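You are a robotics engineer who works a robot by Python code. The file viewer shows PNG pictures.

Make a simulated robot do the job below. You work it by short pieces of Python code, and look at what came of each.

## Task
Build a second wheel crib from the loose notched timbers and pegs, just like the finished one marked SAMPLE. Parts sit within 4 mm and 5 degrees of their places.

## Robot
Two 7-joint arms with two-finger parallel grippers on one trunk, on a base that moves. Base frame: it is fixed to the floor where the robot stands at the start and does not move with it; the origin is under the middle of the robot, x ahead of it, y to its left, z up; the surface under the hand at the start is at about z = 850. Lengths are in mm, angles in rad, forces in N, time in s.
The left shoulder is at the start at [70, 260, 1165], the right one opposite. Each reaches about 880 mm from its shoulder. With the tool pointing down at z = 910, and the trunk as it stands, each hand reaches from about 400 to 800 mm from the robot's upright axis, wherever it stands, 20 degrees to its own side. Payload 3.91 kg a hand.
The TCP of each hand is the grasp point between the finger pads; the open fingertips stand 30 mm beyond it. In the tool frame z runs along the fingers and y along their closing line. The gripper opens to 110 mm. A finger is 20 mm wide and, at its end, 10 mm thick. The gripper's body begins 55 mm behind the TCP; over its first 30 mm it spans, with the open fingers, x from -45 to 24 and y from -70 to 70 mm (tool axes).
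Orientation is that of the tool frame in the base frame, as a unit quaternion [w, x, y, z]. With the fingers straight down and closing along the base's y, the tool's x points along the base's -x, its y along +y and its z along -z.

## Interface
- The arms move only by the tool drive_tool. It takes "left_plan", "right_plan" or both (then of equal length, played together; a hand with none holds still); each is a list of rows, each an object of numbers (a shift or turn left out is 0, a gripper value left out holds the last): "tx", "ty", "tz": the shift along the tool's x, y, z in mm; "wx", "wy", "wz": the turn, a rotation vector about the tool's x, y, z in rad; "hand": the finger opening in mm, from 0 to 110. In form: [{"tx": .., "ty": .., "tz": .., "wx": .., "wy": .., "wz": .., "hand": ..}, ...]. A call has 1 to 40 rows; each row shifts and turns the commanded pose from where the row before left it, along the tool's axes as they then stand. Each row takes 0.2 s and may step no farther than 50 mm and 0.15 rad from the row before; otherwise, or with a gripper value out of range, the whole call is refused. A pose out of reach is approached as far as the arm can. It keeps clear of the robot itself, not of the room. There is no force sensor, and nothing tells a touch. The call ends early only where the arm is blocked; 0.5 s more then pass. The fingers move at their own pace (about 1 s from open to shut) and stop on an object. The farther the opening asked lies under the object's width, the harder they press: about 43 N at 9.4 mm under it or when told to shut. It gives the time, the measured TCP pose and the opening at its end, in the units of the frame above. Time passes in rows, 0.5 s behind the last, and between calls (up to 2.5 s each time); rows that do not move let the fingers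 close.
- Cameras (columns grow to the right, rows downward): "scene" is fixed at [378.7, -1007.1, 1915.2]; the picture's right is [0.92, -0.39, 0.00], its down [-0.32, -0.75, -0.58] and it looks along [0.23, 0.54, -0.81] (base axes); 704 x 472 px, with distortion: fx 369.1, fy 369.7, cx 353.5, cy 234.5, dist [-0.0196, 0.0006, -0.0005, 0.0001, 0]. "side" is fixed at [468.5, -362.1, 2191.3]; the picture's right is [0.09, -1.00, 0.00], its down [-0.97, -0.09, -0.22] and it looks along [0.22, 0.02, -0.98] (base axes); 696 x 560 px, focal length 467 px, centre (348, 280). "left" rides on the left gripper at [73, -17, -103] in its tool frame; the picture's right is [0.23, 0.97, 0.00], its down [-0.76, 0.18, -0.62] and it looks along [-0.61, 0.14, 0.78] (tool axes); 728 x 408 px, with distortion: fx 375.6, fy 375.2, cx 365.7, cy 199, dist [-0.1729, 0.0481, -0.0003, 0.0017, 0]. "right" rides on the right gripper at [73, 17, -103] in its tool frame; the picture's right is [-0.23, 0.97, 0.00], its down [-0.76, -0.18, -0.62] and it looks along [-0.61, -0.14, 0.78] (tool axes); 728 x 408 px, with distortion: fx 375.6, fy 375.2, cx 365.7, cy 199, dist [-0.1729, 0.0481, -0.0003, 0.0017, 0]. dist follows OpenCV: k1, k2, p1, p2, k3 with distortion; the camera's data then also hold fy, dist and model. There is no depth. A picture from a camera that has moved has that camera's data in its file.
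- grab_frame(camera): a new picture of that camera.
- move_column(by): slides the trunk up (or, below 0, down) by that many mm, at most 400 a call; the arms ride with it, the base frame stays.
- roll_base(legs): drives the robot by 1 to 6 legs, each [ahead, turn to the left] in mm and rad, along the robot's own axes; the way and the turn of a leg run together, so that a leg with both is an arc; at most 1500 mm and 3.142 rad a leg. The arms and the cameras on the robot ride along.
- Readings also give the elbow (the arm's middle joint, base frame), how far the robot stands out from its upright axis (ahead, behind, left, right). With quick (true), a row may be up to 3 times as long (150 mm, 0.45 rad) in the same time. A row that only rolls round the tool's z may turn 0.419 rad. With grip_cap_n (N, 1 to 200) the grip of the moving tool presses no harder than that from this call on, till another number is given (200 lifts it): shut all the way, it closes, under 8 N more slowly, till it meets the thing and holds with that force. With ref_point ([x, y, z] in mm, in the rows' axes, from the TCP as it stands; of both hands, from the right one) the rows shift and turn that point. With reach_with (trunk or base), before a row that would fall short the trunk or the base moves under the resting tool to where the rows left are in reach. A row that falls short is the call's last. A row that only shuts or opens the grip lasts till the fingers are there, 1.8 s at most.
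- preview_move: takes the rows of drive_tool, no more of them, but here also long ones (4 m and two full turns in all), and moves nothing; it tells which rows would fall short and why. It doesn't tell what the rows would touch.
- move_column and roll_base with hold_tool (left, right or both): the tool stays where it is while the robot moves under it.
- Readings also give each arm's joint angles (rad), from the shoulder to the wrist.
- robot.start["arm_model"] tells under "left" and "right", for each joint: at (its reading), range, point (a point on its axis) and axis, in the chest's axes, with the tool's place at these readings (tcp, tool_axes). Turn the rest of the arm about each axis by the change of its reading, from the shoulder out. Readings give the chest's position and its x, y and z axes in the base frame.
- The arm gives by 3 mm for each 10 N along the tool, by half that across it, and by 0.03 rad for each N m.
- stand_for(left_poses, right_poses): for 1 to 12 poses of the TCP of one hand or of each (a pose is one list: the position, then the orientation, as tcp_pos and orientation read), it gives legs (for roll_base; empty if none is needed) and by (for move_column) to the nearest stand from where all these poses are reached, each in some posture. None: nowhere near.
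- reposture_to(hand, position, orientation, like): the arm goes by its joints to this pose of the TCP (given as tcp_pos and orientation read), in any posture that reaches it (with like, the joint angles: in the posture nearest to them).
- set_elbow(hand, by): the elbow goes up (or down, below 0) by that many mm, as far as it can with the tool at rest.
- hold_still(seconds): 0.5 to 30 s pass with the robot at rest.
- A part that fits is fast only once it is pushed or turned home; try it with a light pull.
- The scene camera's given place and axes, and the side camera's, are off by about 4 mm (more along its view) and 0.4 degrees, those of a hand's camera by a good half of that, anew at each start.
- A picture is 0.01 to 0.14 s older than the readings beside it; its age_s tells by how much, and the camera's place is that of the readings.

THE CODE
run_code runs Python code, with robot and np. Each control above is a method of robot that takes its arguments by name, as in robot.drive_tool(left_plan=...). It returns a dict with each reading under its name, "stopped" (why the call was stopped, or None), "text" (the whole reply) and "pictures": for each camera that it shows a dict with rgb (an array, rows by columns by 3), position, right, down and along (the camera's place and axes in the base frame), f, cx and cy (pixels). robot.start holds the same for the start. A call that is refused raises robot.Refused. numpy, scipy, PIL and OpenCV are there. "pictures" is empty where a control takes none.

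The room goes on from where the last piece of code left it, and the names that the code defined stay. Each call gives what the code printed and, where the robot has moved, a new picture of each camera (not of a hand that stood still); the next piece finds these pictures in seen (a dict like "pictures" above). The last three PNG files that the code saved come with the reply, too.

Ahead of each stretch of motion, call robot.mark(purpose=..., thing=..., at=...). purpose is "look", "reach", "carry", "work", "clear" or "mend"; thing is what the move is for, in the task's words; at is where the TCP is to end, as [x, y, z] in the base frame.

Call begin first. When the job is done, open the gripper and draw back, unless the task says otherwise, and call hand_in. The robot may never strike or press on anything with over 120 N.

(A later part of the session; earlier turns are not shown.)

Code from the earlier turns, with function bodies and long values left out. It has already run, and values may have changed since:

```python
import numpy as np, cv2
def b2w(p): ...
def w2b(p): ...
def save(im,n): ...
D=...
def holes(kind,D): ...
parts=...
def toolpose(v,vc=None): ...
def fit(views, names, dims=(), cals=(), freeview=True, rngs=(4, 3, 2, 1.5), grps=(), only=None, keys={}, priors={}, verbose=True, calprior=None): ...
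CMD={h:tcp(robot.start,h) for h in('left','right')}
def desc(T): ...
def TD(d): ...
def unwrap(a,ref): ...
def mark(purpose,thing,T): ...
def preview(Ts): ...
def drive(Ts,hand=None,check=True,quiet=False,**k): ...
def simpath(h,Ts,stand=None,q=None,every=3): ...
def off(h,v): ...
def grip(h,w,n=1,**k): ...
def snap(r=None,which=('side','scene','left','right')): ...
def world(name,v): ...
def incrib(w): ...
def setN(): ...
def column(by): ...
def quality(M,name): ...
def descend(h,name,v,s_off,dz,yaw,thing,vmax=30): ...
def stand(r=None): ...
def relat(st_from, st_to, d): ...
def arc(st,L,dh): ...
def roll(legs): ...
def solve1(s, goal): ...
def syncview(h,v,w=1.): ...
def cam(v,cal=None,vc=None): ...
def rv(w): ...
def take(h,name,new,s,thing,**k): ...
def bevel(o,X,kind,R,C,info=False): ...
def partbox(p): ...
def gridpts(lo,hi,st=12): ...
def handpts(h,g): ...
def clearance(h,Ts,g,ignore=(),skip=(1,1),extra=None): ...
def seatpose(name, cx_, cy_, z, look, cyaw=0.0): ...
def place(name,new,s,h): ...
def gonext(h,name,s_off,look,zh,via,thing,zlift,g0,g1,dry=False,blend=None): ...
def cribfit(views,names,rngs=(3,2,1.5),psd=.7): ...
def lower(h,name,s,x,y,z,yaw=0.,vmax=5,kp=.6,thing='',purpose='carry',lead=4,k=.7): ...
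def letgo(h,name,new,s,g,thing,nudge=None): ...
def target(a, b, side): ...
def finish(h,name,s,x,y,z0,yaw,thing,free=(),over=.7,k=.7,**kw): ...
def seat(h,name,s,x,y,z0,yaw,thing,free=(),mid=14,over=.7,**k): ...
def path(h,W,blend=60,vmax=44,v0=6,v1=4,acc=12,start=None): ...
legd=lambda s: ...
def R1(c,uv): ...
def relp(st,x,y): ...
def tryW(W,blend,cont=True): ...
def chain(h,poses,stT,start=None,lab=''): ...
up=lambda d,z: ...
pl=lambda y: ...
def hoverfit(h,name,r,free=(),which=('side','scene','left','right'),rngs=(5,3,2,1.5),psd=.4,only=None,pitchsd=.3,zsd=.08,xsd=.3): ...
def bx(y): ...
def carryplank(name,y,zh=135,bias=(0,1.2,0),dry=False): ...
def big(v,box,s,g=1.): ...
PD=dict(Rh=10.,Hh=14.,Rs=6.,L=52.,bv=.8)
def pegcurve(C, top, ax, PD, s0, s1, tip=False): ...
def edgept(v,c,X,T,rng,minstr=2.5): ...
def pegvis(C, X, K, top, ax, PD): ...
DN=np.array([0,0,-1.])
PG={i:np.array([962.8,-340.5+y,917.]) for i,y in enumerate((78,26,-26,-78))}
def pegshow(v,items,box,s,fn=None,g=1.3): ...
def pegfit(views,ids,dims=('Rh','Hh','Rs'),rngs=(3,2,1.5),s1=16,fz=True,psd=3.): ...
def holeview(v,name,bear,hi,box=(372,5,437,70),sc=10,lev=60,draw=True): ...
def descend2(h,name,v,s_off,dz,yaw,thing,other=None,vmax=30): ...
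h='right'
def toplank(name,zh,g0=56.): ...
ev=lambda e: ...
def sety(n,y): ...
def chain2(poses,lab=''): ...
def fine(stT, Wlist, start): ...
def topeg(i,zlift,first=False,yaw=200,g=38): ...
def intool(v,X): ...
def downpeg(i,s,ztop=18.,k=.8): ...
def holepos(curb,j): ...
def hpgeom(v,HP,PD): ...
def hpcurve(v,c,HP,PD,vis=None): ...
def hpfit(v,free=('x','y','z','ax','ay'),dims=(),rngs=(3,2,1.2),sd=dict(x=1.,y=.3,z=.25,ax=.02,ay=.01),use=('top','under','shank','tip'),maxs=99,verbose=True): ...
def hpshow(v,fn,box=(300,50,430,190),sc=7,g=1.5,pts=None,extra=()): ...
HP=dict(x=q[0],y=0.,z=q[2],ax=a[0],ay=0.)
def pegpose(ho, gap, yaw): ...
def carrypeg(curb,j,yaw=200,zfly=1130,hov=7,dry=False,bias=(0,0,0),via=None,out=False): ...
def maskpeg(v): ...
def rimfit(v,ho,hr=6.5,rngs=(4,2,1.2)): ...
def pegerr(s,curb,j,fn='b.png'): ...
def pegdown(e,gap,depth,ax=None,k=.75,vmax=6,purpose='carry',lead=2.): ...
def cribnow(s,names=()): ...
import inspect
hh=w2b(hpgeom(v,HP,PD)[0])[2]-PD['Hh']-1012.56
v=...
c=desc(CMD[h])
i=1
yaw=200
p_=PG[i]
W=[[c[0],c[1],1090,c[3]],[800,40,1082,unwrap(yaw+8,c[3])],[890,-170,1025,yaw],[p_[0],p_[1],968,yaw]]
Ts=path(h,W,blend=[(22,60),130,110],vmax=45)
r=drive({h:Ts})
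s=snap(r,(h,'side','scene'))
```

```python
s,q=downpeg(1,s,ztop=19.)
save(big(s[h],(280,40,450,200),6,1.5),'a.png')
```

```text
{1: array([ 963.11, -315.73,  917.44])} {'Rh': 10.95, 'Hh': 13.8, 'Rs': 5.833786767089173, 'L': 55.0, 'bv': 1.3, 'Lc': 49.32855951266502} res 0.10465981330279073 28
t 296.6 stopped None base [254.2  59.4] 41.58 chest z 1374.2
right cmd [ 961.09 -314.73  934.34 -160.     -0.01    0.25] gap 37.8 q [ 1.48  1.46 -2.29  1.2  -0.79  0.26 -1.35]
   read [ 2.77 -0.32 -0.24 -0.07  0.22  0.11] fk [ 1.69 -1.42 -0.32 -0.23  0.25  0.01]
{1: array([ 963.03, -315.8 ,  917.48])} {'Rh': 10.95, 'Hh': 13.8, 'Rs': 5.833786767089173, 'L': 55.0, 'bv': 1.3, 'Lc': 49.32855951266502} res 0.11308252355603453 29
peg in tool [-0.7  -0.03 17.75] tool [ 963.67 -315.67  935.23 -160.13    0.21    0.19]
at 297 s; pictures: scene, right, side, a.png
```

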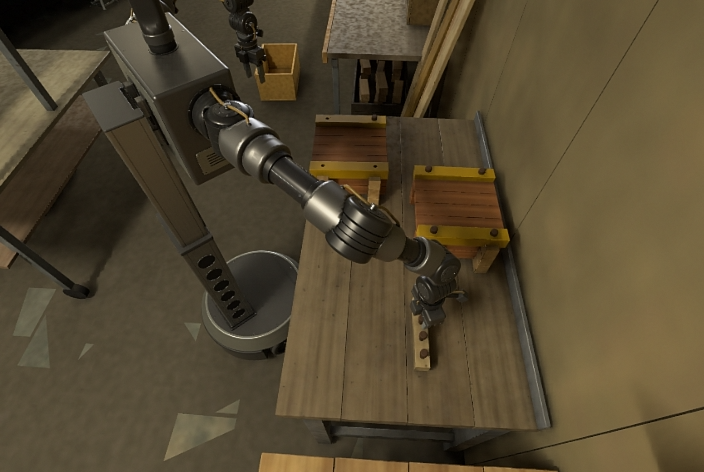

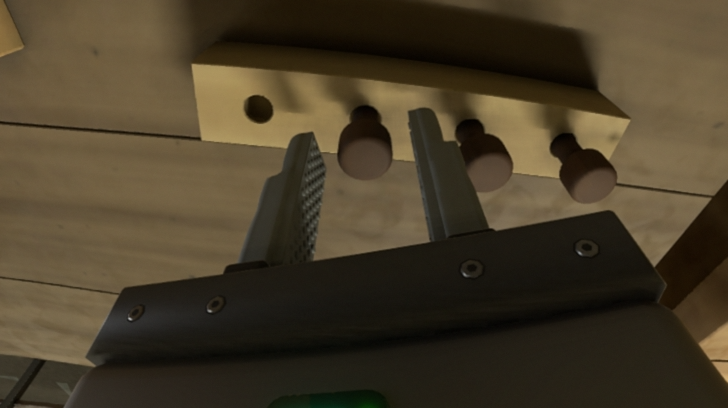

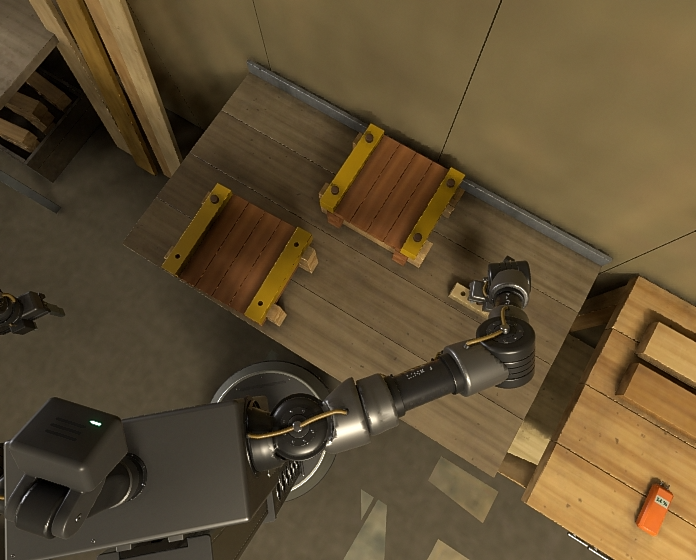

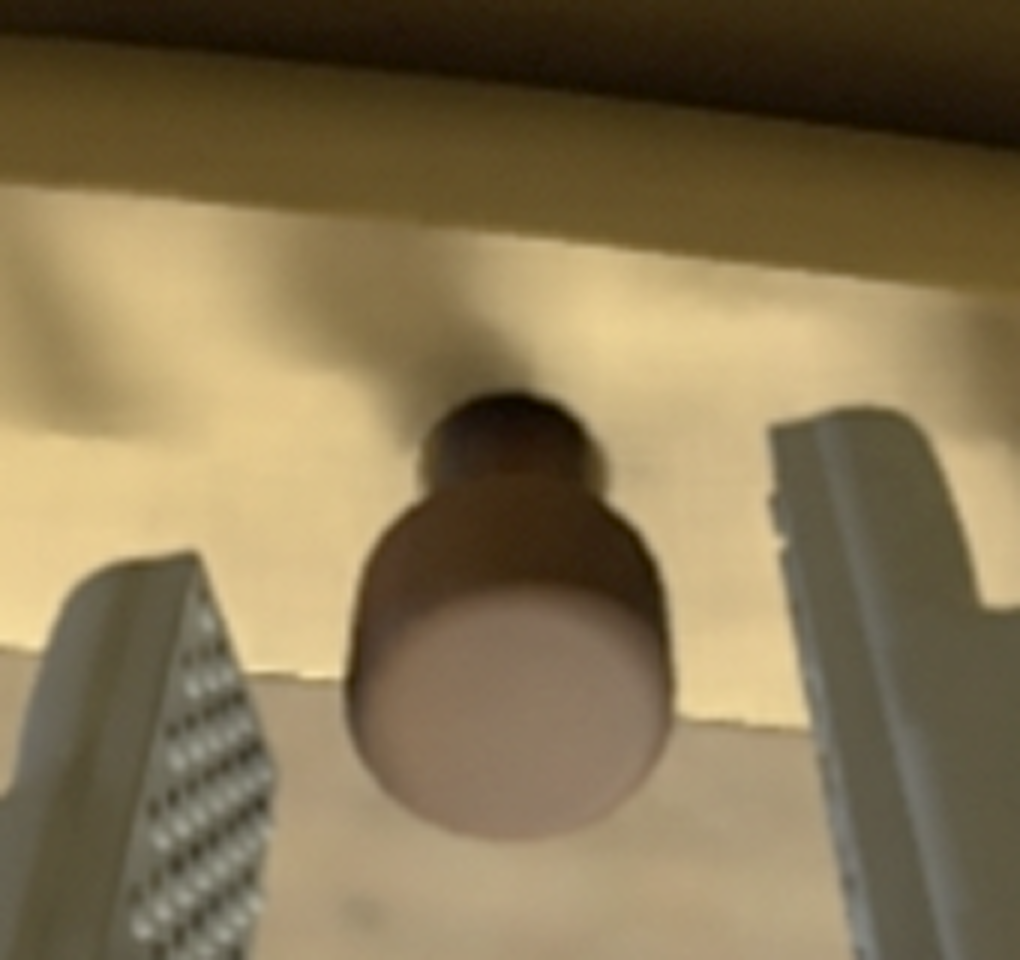

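```python
def shutpeg(i):
    global HP
    mark('reach','peg',CMD[h]);r=grip(h,0);s=snap(r,(h,'side','scene'));v=s[h];M=fit(list(s.values()),[],rngs=(3,2,1.5),verbose=False)
    q=intool(v,b2w(PG[i]));t,R=toolpose(v)
    HP=dict(x=float(q[0]),y=0.,z=float(q[2]),ax=float((R.T@DN)[0]),ay=0.);print(q,HP,'off',off(h,v));hpshow(v,'a.png');return s
s=shutpeg(1)
carrypeg('nCl',-1,dry=True)
```

```text
t 297.4 stopped None base [254.2  59.4] 41.58 chest z 1374.2
right cmd [ 961.09 -314.73  934.34 -160.     -0.01    0.25] gap 19.9 q [ 1.48  1.46 -2.29  1.2  -0.79  0.26 -1.35]
   read [ 2.82 -0.41 -0.44 -0.07  0.22  0.11] fk [ 2.16 -1.03 -0.64 -0.16  0.26  0.04]
[-0.79 -0.24 17.6 ] {'x': -0.7936115919911922, 'y': 0.0, 'z': 17.602376007936837, 'ax': -0.003707377893476116, 'ay': 0.0} off [ 2.73 -1.1   0.74 -0.12  0.23 -0.06]
26
clear s5n:121 s5n:122 s5n:125 s5n:132 sCr:125 sCr:95 sCr:74 sCr:68 sCr:61 sCr:61 sCr:73 sCr:91 sP1:110 n5f:93 n5f:65 nCr:35 nCr:26 nCr:27 nCr:43 nP1:49 nP2:50 nP2:52 nCl:33 nCl:29 nCl:15 nCl:6
every row is in reach
0 [ 1.28  1.49 -2.    1.2  -0.87  0.22 -1.4 ] 0.0 [ 961.09 -314.73  939.34 -160.  ]
3 [ 1.1   1.56 -1.62  1.26 -1.06  0.15 -1.46] 0.0 [ 961.05 -314.65  982.26 -160.  ]
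6 [ 1.05  1.59 -1.39  1.67 -1.23 -0.02 -1.12] 0.0 [ 919.19 -219.44 1021.82 -160.  ]
9 [ 1.39  1.44 -1.55  1.99 -1.43 -0.09 -0.66] 0.0 [ 874.28 -103.45 1058.17 -160.  ]
12 [ 1.85  1.14 -1.97  2.16 -1.38  0.01 -0.2 ] 0.0 [ 833.59   11.42 1102.39 -160.  ]
15 [ 1.92  0.76 -2.03  2.16 -1.25  0.09  0.16] 0.0 [ 782.05  128.16 1124.01 -160.  ]
18 [ 1.9   0.41 -2.    2.   -1.18  0.15  0.36] 0.0 [ 723.41  243.79 1128.04 -160.  ]
21 [ 1.89  0.07 -1.99  1.68 -1.15  0.27  0.4 ] 0.0 [ 664.62  359.36 1131.65 -160.  ]
24 [ 1.83 -0.16 -2.    1.35 -1.16  0.35  0.34] 0.0 [ 626.21  434.85 1115.37 -160.  ]
25 [ 1.81 -0.16 -2.    1.35 -1.16  0.32  0.33] 0.0 [ 626.21  434.85 1105.96 -160.  ]
at 297 s; pictures: scene, right, side, a.png
```

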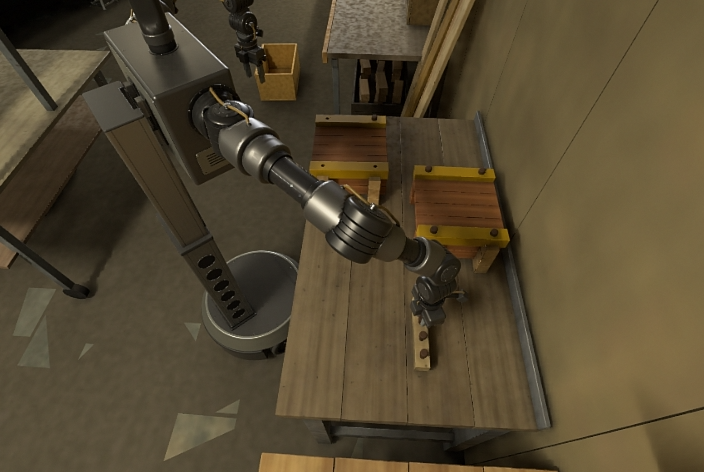

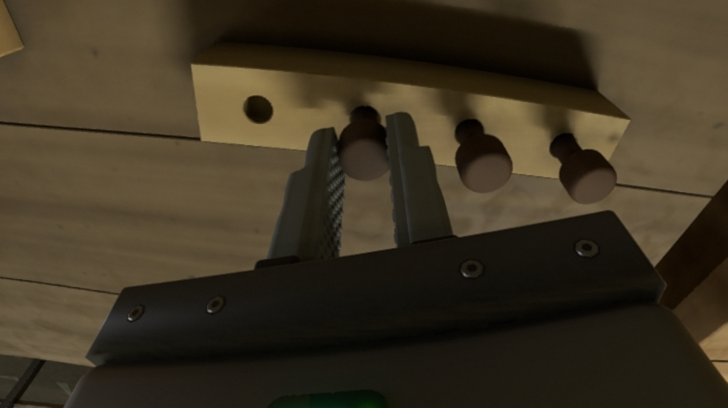

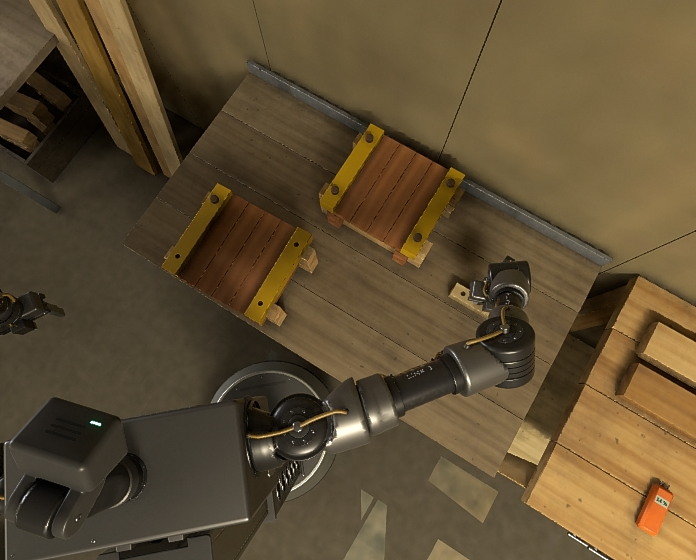

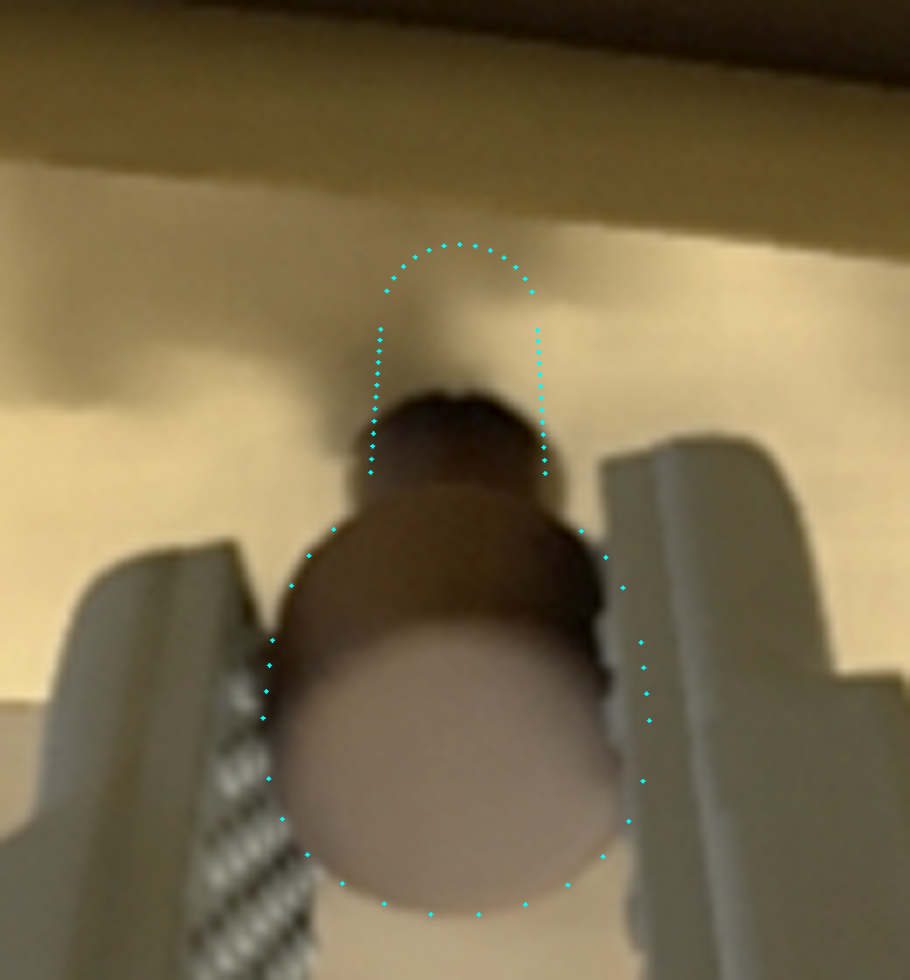

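```python
s=carrypeg('nCl',-1,bias=(-.5,0,0))
v=s[h];maskpeg(v);M=fit(list(s.values()),[],rngs=(5,3,2,1.5))
cribnow(s,['nCl','n5n'])
pts=hpfit(v,free=('x','y','ax','ay'))
hpshow(v,'a.png',pts=pts)
e,gap,ax=pegerr(s,'nCl',-1)
print(pegpose(holepos('nCl',-1),gap,200),desc(CMD[h]))
```

```text
26
clear s5n:121 s5n:122 s5n:125 s5n:132 sCr:125 sCr:95 sCr:74 sCr:68 sCr:61 sCr:61 sCr:73 sCr:91 sP1:110 n5f:93 n5f:65 nCr:35 nCr:26 nCr:27 nCr:43 nP1:49 nP2:50 nP2:52 nCl:33 nCl:29 nCl:15 nCl:6
every row is in reach
t 303.1 stopped None base [254.2  59.4] 41.58 chest z 1375.8
right cmd [ 625.71  434.85 1105.96 -160.      0.21   -0.  ] gap 19.9 q [ 1.79 -0.16 -1.99  1.35 -1.17  0.31  0.33]
   read [-0.22 -0.27  1.34 -0.19 -0.1   0.12] fk [ 1.21 -0.61 -0.6  -0.15  0.06  0.11]
v 394: 0.41(0.19) -0.35(0.16) -1.28(0.20) 0.20(0.97) -0.23(1.09) -1.51(0.63)
resid [(394, 'right', 276, 0.36), (395, 'side', 350, 0.18), (396, 'scene', 563, 0.28)]
   nCl [  0.93 127.93  -0.09] (0.15, 76)
   n5n [-89.72   0.53   0.1 ] (0.4, 35)
{'x': -0.7936, 'y': 0.0, 'z': 17.6024, 'ax': -0.0037, 'ay': 0.0} {} res nan {'top': 0, 'under': 0, 'shank': 0, 'tip': 0}
hole [ 624.85  434.78 1012.56] model [ 625.9   434.69 1012.56] r 6.37 res 0.03 | move by [0.07 0.35] tip gap 6.42 lean deg [-0.05  0.11] off [-0.17 -0.34 -0.58 -0.26 -0.01  0.11]
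[ 626.58  434.94 1105.38  200.      0.21    0.  ] [ 625.71  434.85 1105.96 -160.      0.21   -0.  ]
at 303 s; pictures: scene, right, side, a.png, b.png
```

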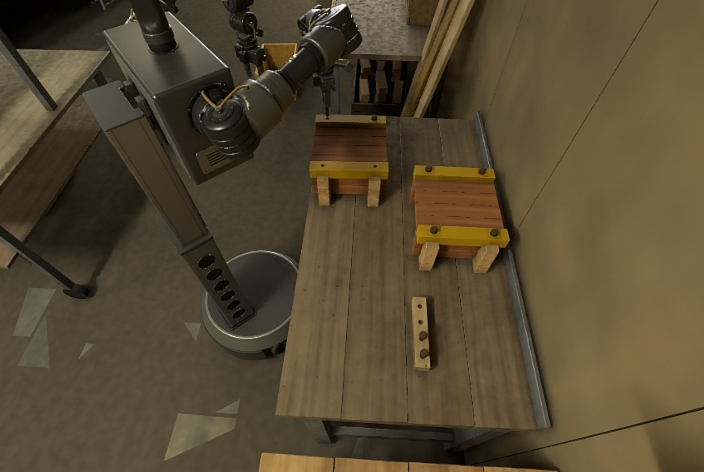

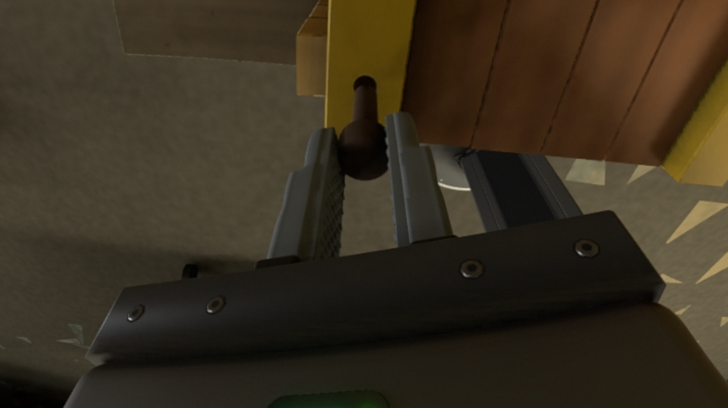

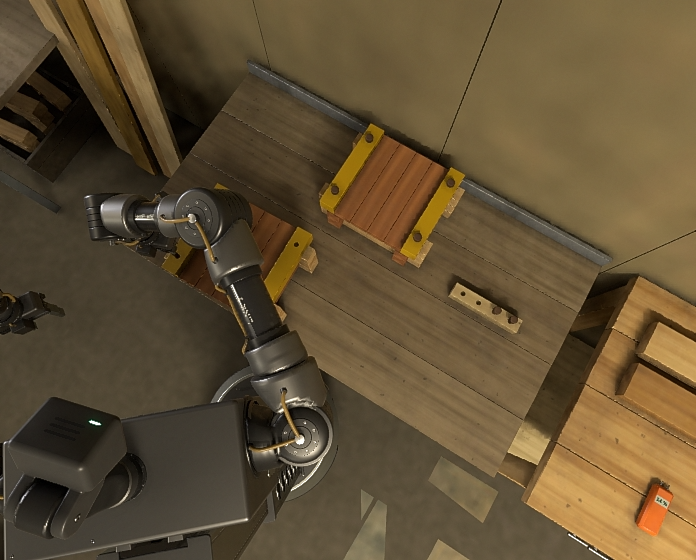

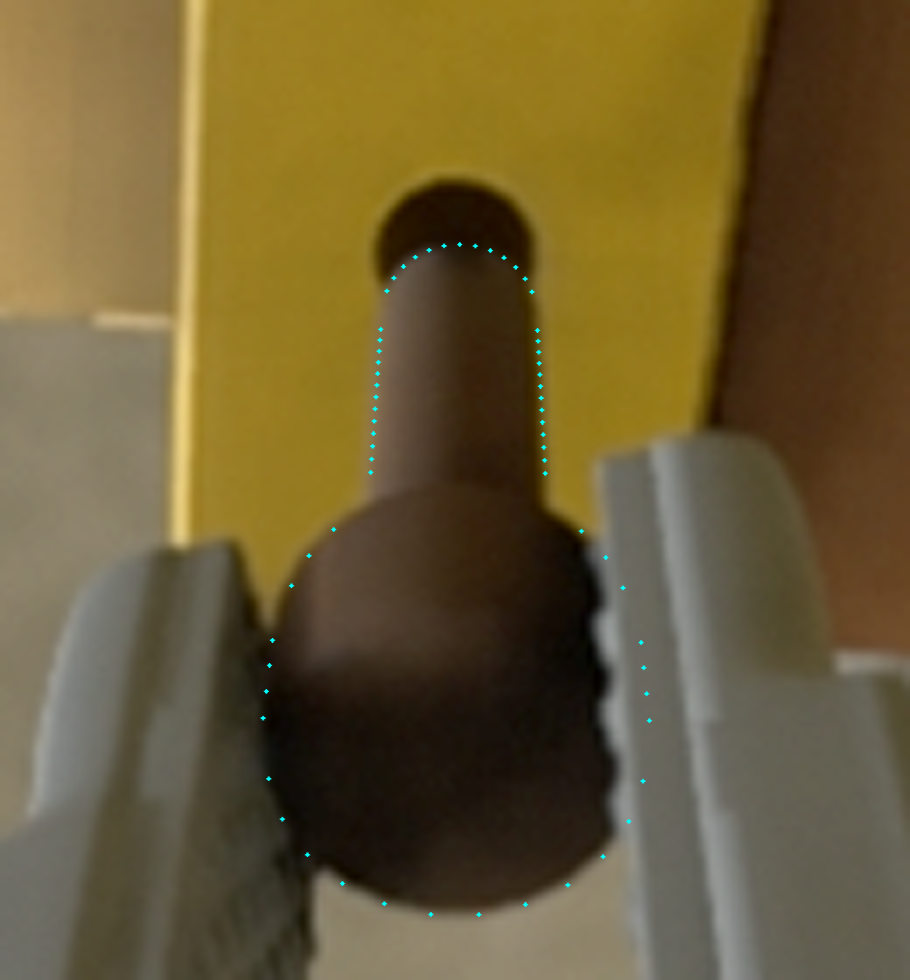

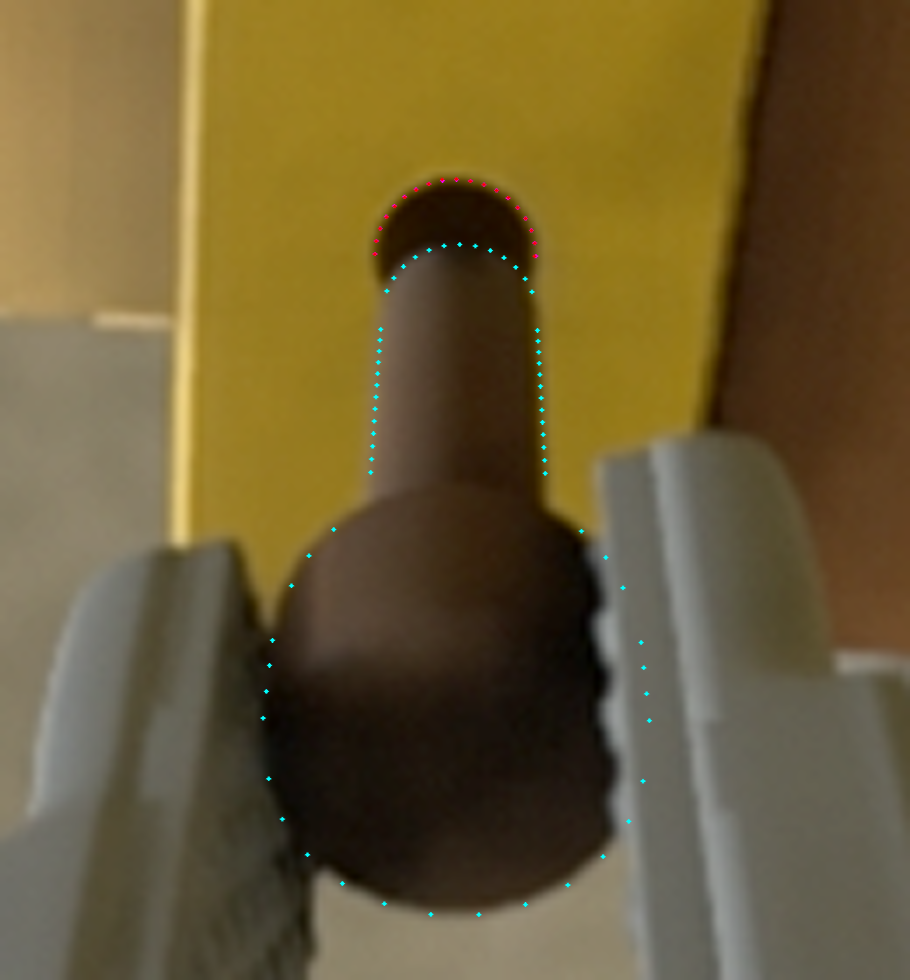

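```python
def hpfit2(v,**k):
    m=v['c']['mask'];v['c']['mask']=np.ones_like(m)
    try: return hpfit(v,**k)
    finally: v['c']['mask']=m
pts=hpfit2(v,free=('x','y','ax','ay'))
hpshow(v,'a.png',pts=pts)
e,gap,ax=pegerr(s,'nCl',-1)
print(incrib(world('nCl',None)),incrib(world('n5n',None)),incrib(world('n5f',None)))
print(holes('curb',D)); 
try: print(holes('bearer',D))
except Exception as ex: print(ex, parts['n5n'])
```

```text
{'x': -0.5775, 'y': -0.0117, 'z': 17.6024, 'ax': -0.0082, 'ay': 0.0007} {} res 0.11 {'top': 6, 'under': 2, 'shank': 26, 'tip': 11}
hole [ 624.85  434.78 1012.56] model [ 625.9   434.69 1012.56] r 6.37 res 0.03 | move by [0.17 0.43] tip gap 6.42 lean deg [-0.27 -0.02] off [-0.17 -0.34 -0.58 -0.26 -0.01  0.11]
[  0.93 127.93 124.    -0.09  -0.     0.  ] [-89.72   0.53  92.     0.1   -0.     0.  ] [90.45 -0.1  92.   -0.05 -0.    0.  ]
[[-90.     0.    40.06]
 [ 90.     0.    40.06]]
[[-127.6    0.    37. ]
 [ 127.6    0.    37. ]]
at 303 s; pictures: a.png, b.png
```

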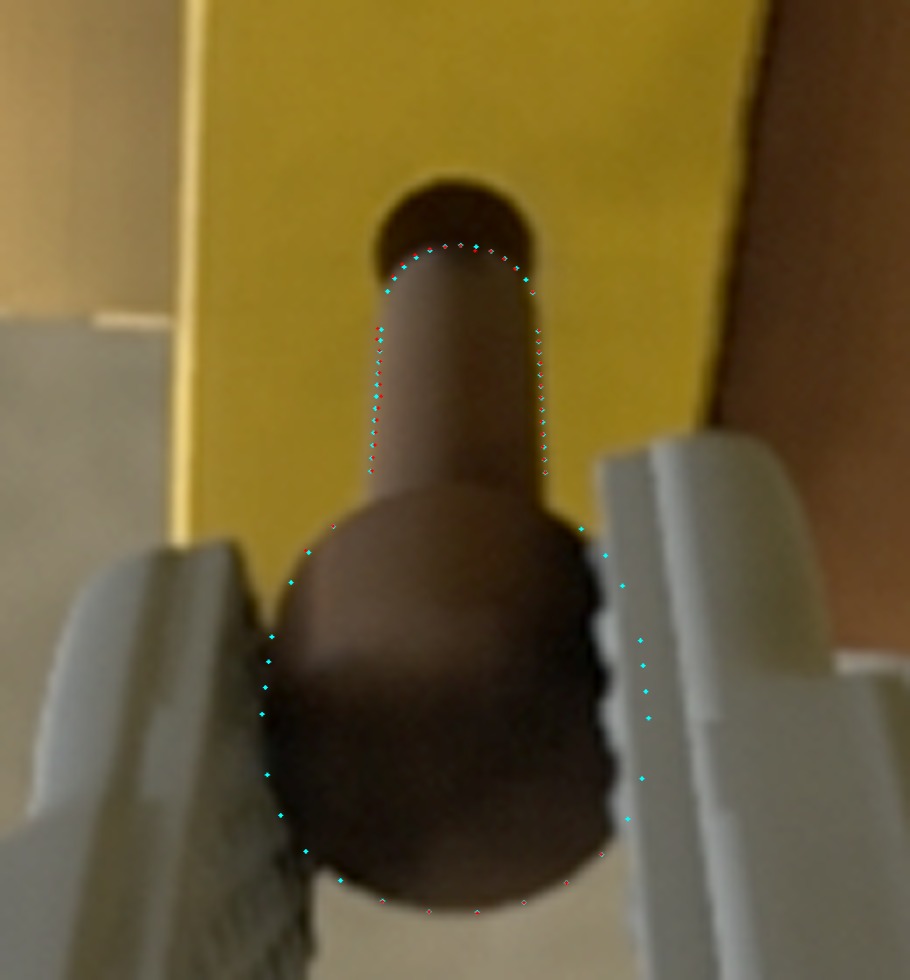

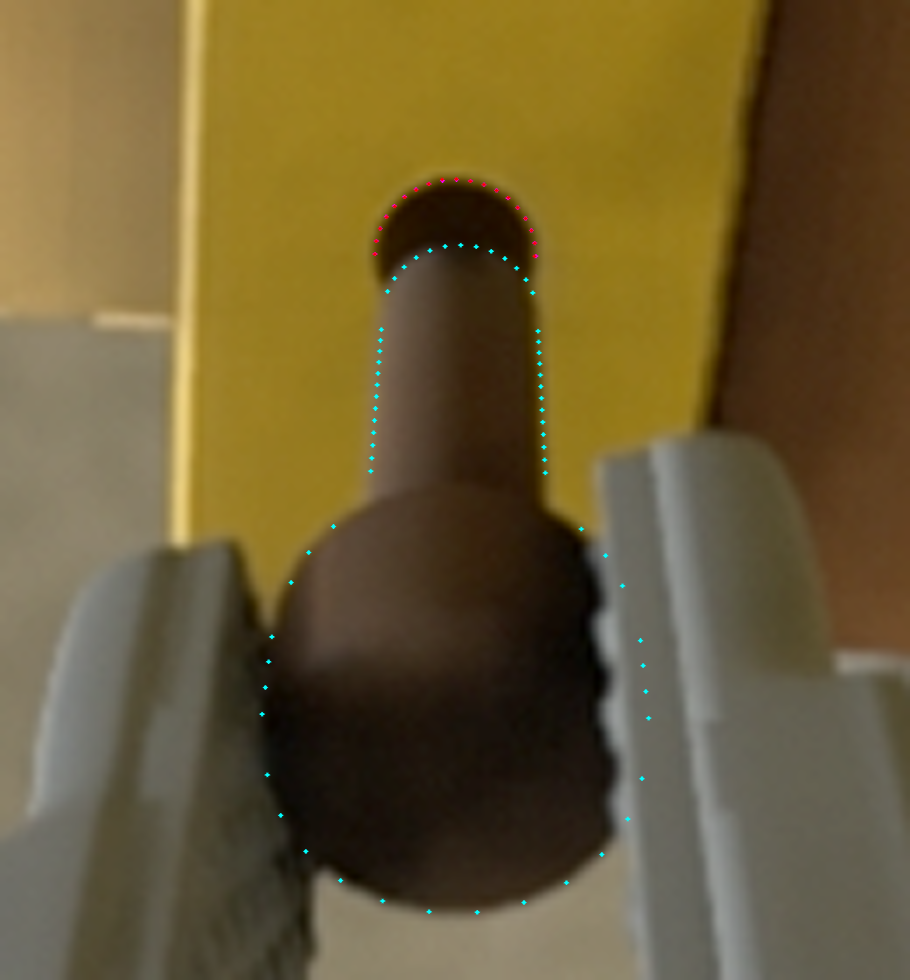

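```python
def pegstate(s,names=()):
    v=s[h];M=fit(list(s.values()),[],rngs=(4,3,2,1.5),verbose=False);o=off(h,v)
    hh=w2b(hpgeom(v,HP,PD)[0])[2]-PD['Hh']-1012.56;print('off',o,'head above curb',round(hh,2),'depth',round(55-hh,2));return o,hh
o0=off(h,s[h])
s=pegdown(e,gap,12);o,hh=pegstate(s)
hpshow(s[h],'a.png')
e,gap,ax=pegerr(s,'nCl',-1)
```

```text
t 304.5 stopped None base [254.2  59.4] 41.58 chest z 1375.8
right cmd [ 625.84  435.18 1087.55 -160.      0.21   -0.  ] gap 19.9 q [ 1.76 -0.17 -2.01  1.33 -1.16  0.29  0.32]
   read [-1.1   0.26  0.05 -0.19 -0.1   0.01] fk [ 0.01  0.59 -1.13 -0.18 -0.01  0.03]
off [-1.29  0.31 -0.84 -0.18 -0.02  0.07] head above curb 42.74 depth 12.26
hole [ 624.73  434.56 1012.56] model [ 625.9   434.69 1012.56] r 6.19 res 0.1 | move by [ 0.94 -0.72] tip gap -12.26 lean deg [-0.27 -0.06] off [-1.29  0.31 -0.84 -0.18 -0.02  0.07]
at 304 s; pictures: scene, right, side, a.png, b.png
```

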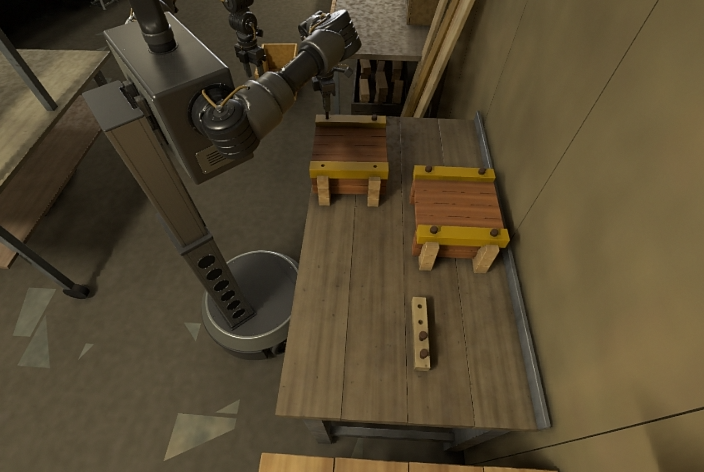

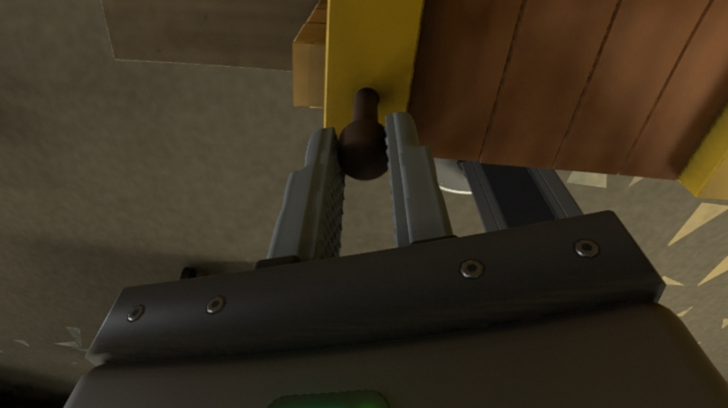

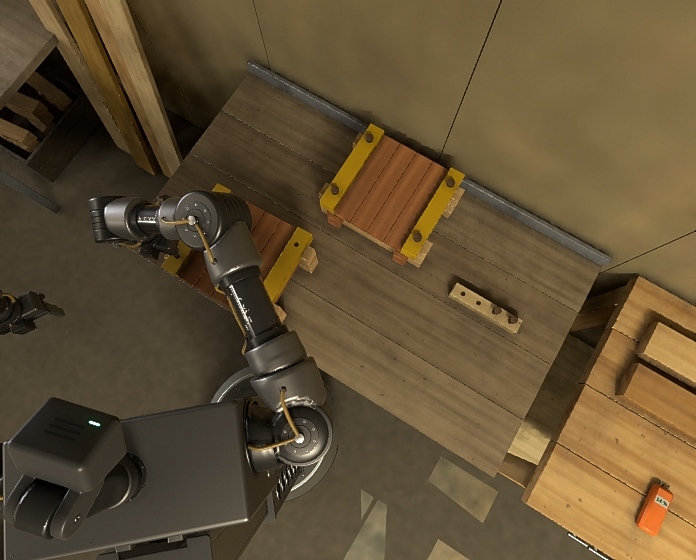

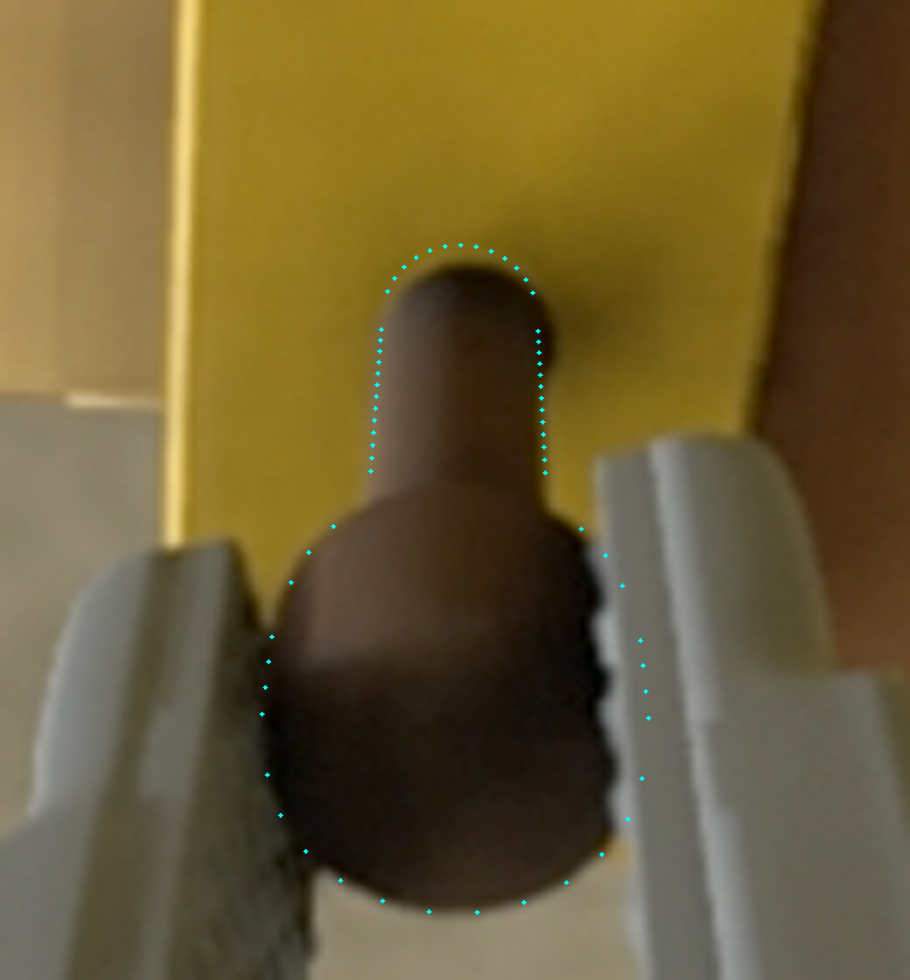

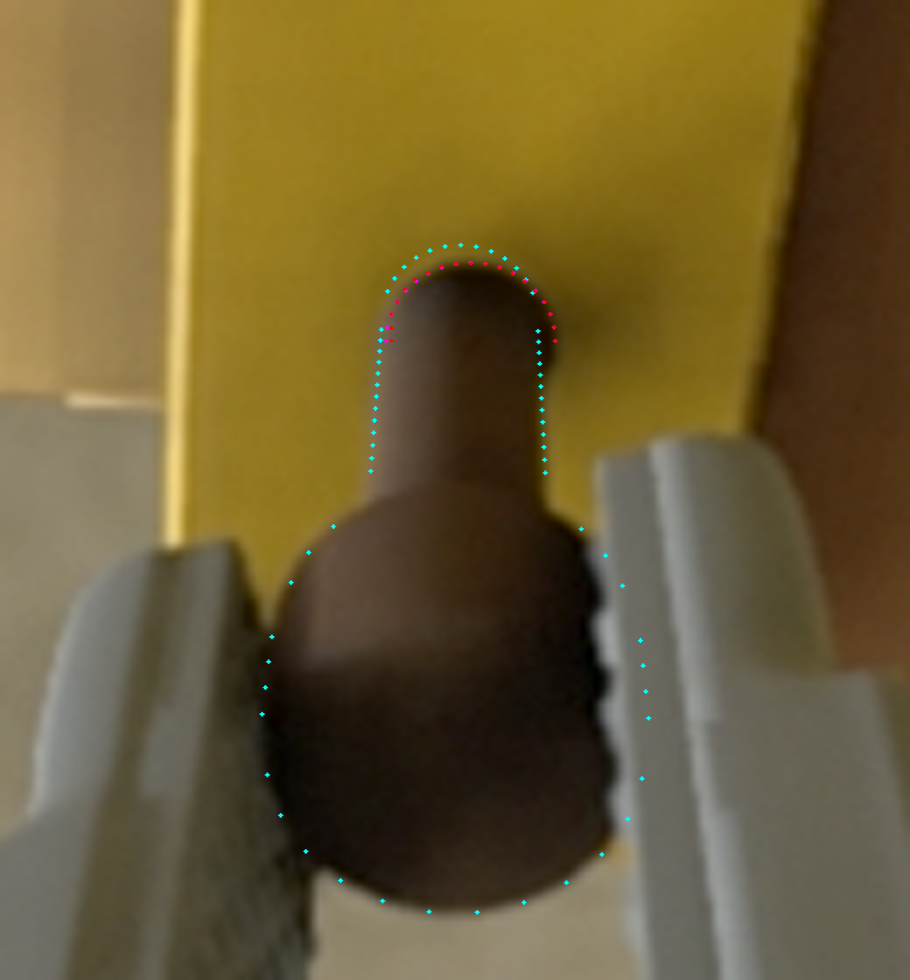

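```python
s=pegdown(e,gap,45,k=.7,vmax=8,purpose='work',lead=2);o,hh=pegstate(s)
hpshow(s[h],'a.png')
cribnow(s,['nCl'])
```

```text
t 306.1 stopped None base [254.2  59.4] 41.58 chest z 1375.8
right cmd [ 626.5   434.67 1054.8  -160.      0.21   -0.  ] gap 19.9 q [ 1.7  -0.18 -2.04  1.29 -1.13  0.24  0.3 ]
   read [-0.96  0.26  0.7  -0.07  0.25 -0.09] fk [ 1.23  0.9  -0.43 -0.09  0.24 -0.04]
off [-0.13  0.54  0.81 -0.21  0.32 -0.16] head above curb 11.65 depth 43.35
   nCl [  1.17 128.03  -0.02] (0.15, 109)
at 306 s; pictures: scene, right, side, a.png
```

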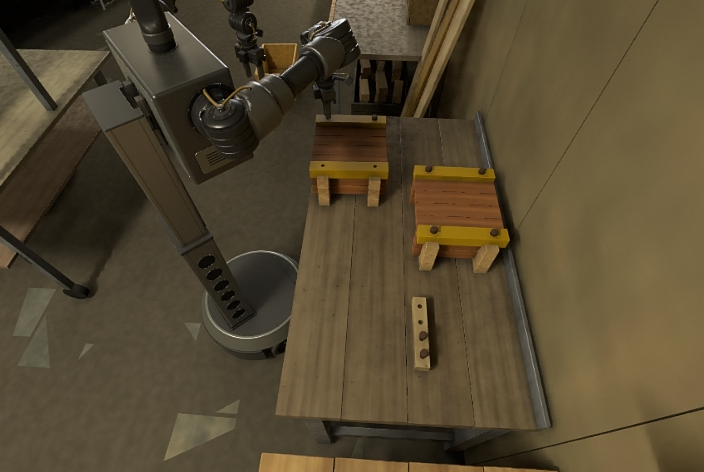

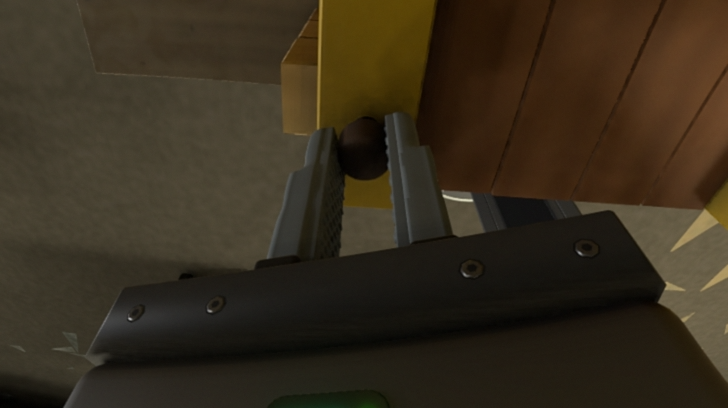

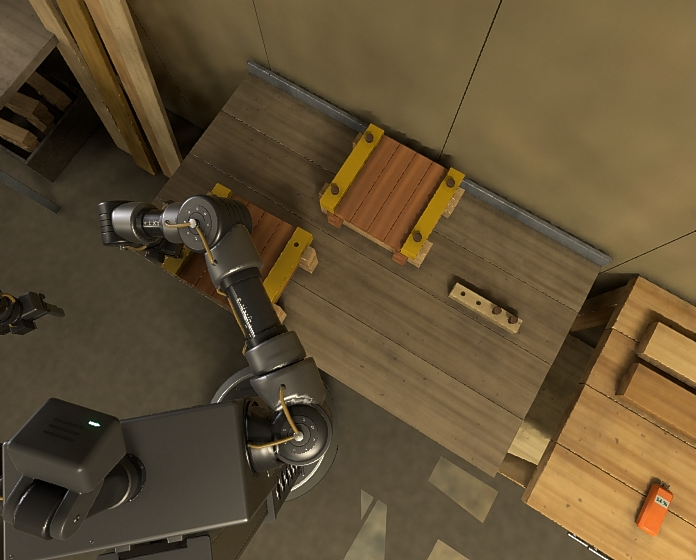

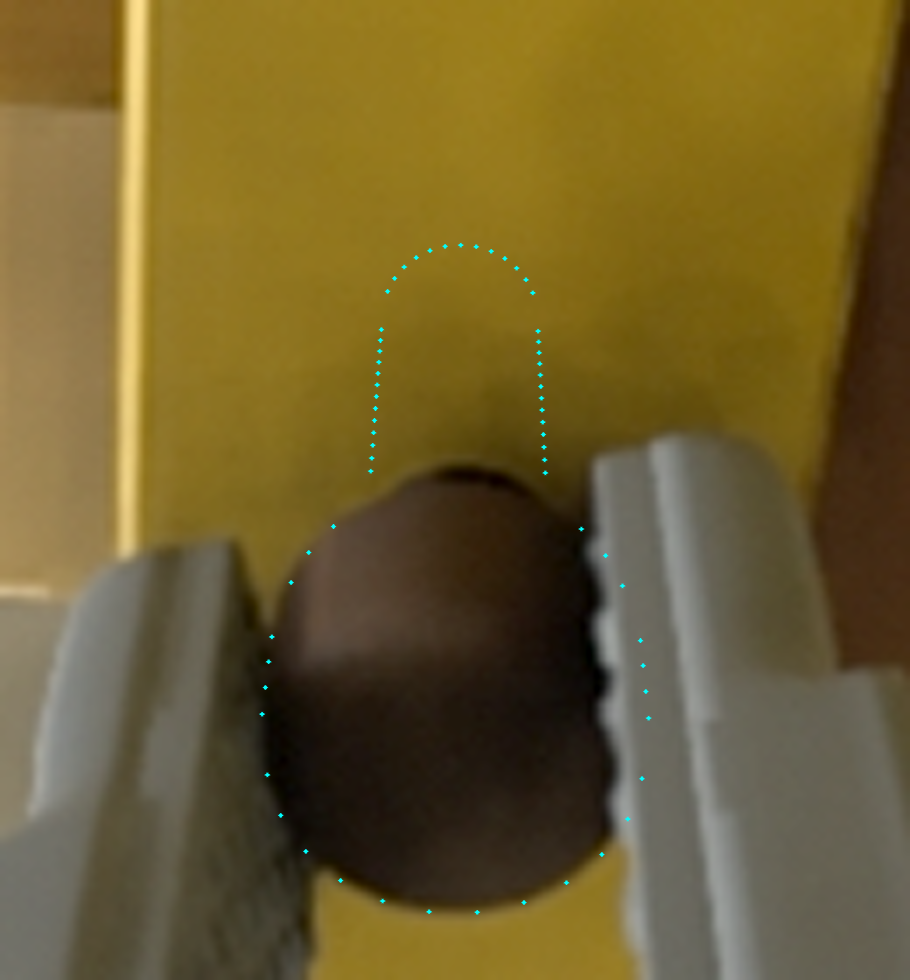

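```python
def peghome(hh,e=(0,0),over=0.):
    c=desc(CMD[h]);d=hh+over;Ts=[TD(c+[e[0],e[1],-d*t,0,0,0]) for t in (.4,.8,1.)]
    mark('work','peg',Ts[-1]);r=drive({h:Ts});s=snap(r,(h,'side','scene'));maskpeg(s[h]);o,hh=pegstate(s);hpshow(s[h],'a.png')
    if hh<1.6:
        mark('clear','peg',CMD[h]);r=grip(h,36);s=snap(r,(h,'side','scene'));M=fit(list(s.values()),[],rngs=(4,3,2,1.5),verbose=False);print('off',off(h,s[h]))
        save(big(s[h],(280,40,450,200),6,1.5),'b.png')
    return s,hh
s,hh=peghome(hh,e=(0,-.3))
```

```text
t 306.9 stopped None base [254.2  59.4] 41.58 chest z 1377.3
right cmd [ 626.5   434.37 1043.16 -160.      0.21   -0.  ] gap 19.9 q [ 1.68 -0.18 -2.05  1.28 -1.12  0.23  0.29]
   read [ 0.16  0.55  1.44 -0.07  0.25 -0.09] fk [ 0.22  0.91  1.   -0.17  0.36 -0.12]
off [ 0.09  0.54  1.14 -0.18  0.28 -0.19] head above curb 0.33 depth 54.67
t 307.6 stopped None base [254.2  59.4] 41.58 chest z 1377.2
right cmd [ 626.5   434.37 1043.16 -160.      0.21   -0.  ] gap 35.7 q [ 1.68 -0.18 -2.05  1.28 -1.12  0.23  0.29]
   read [ 0.3   0.73  1.54 -0.07  0.25 -0.09] fk [ 0.08  0.94  1.21 -0.18  0.32 -0.13]
off [-0.09  0.66  0.85 -0.24  0.33 -0.12]
at 308 s; pictures: scene, right, side, a.png, b.png
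```

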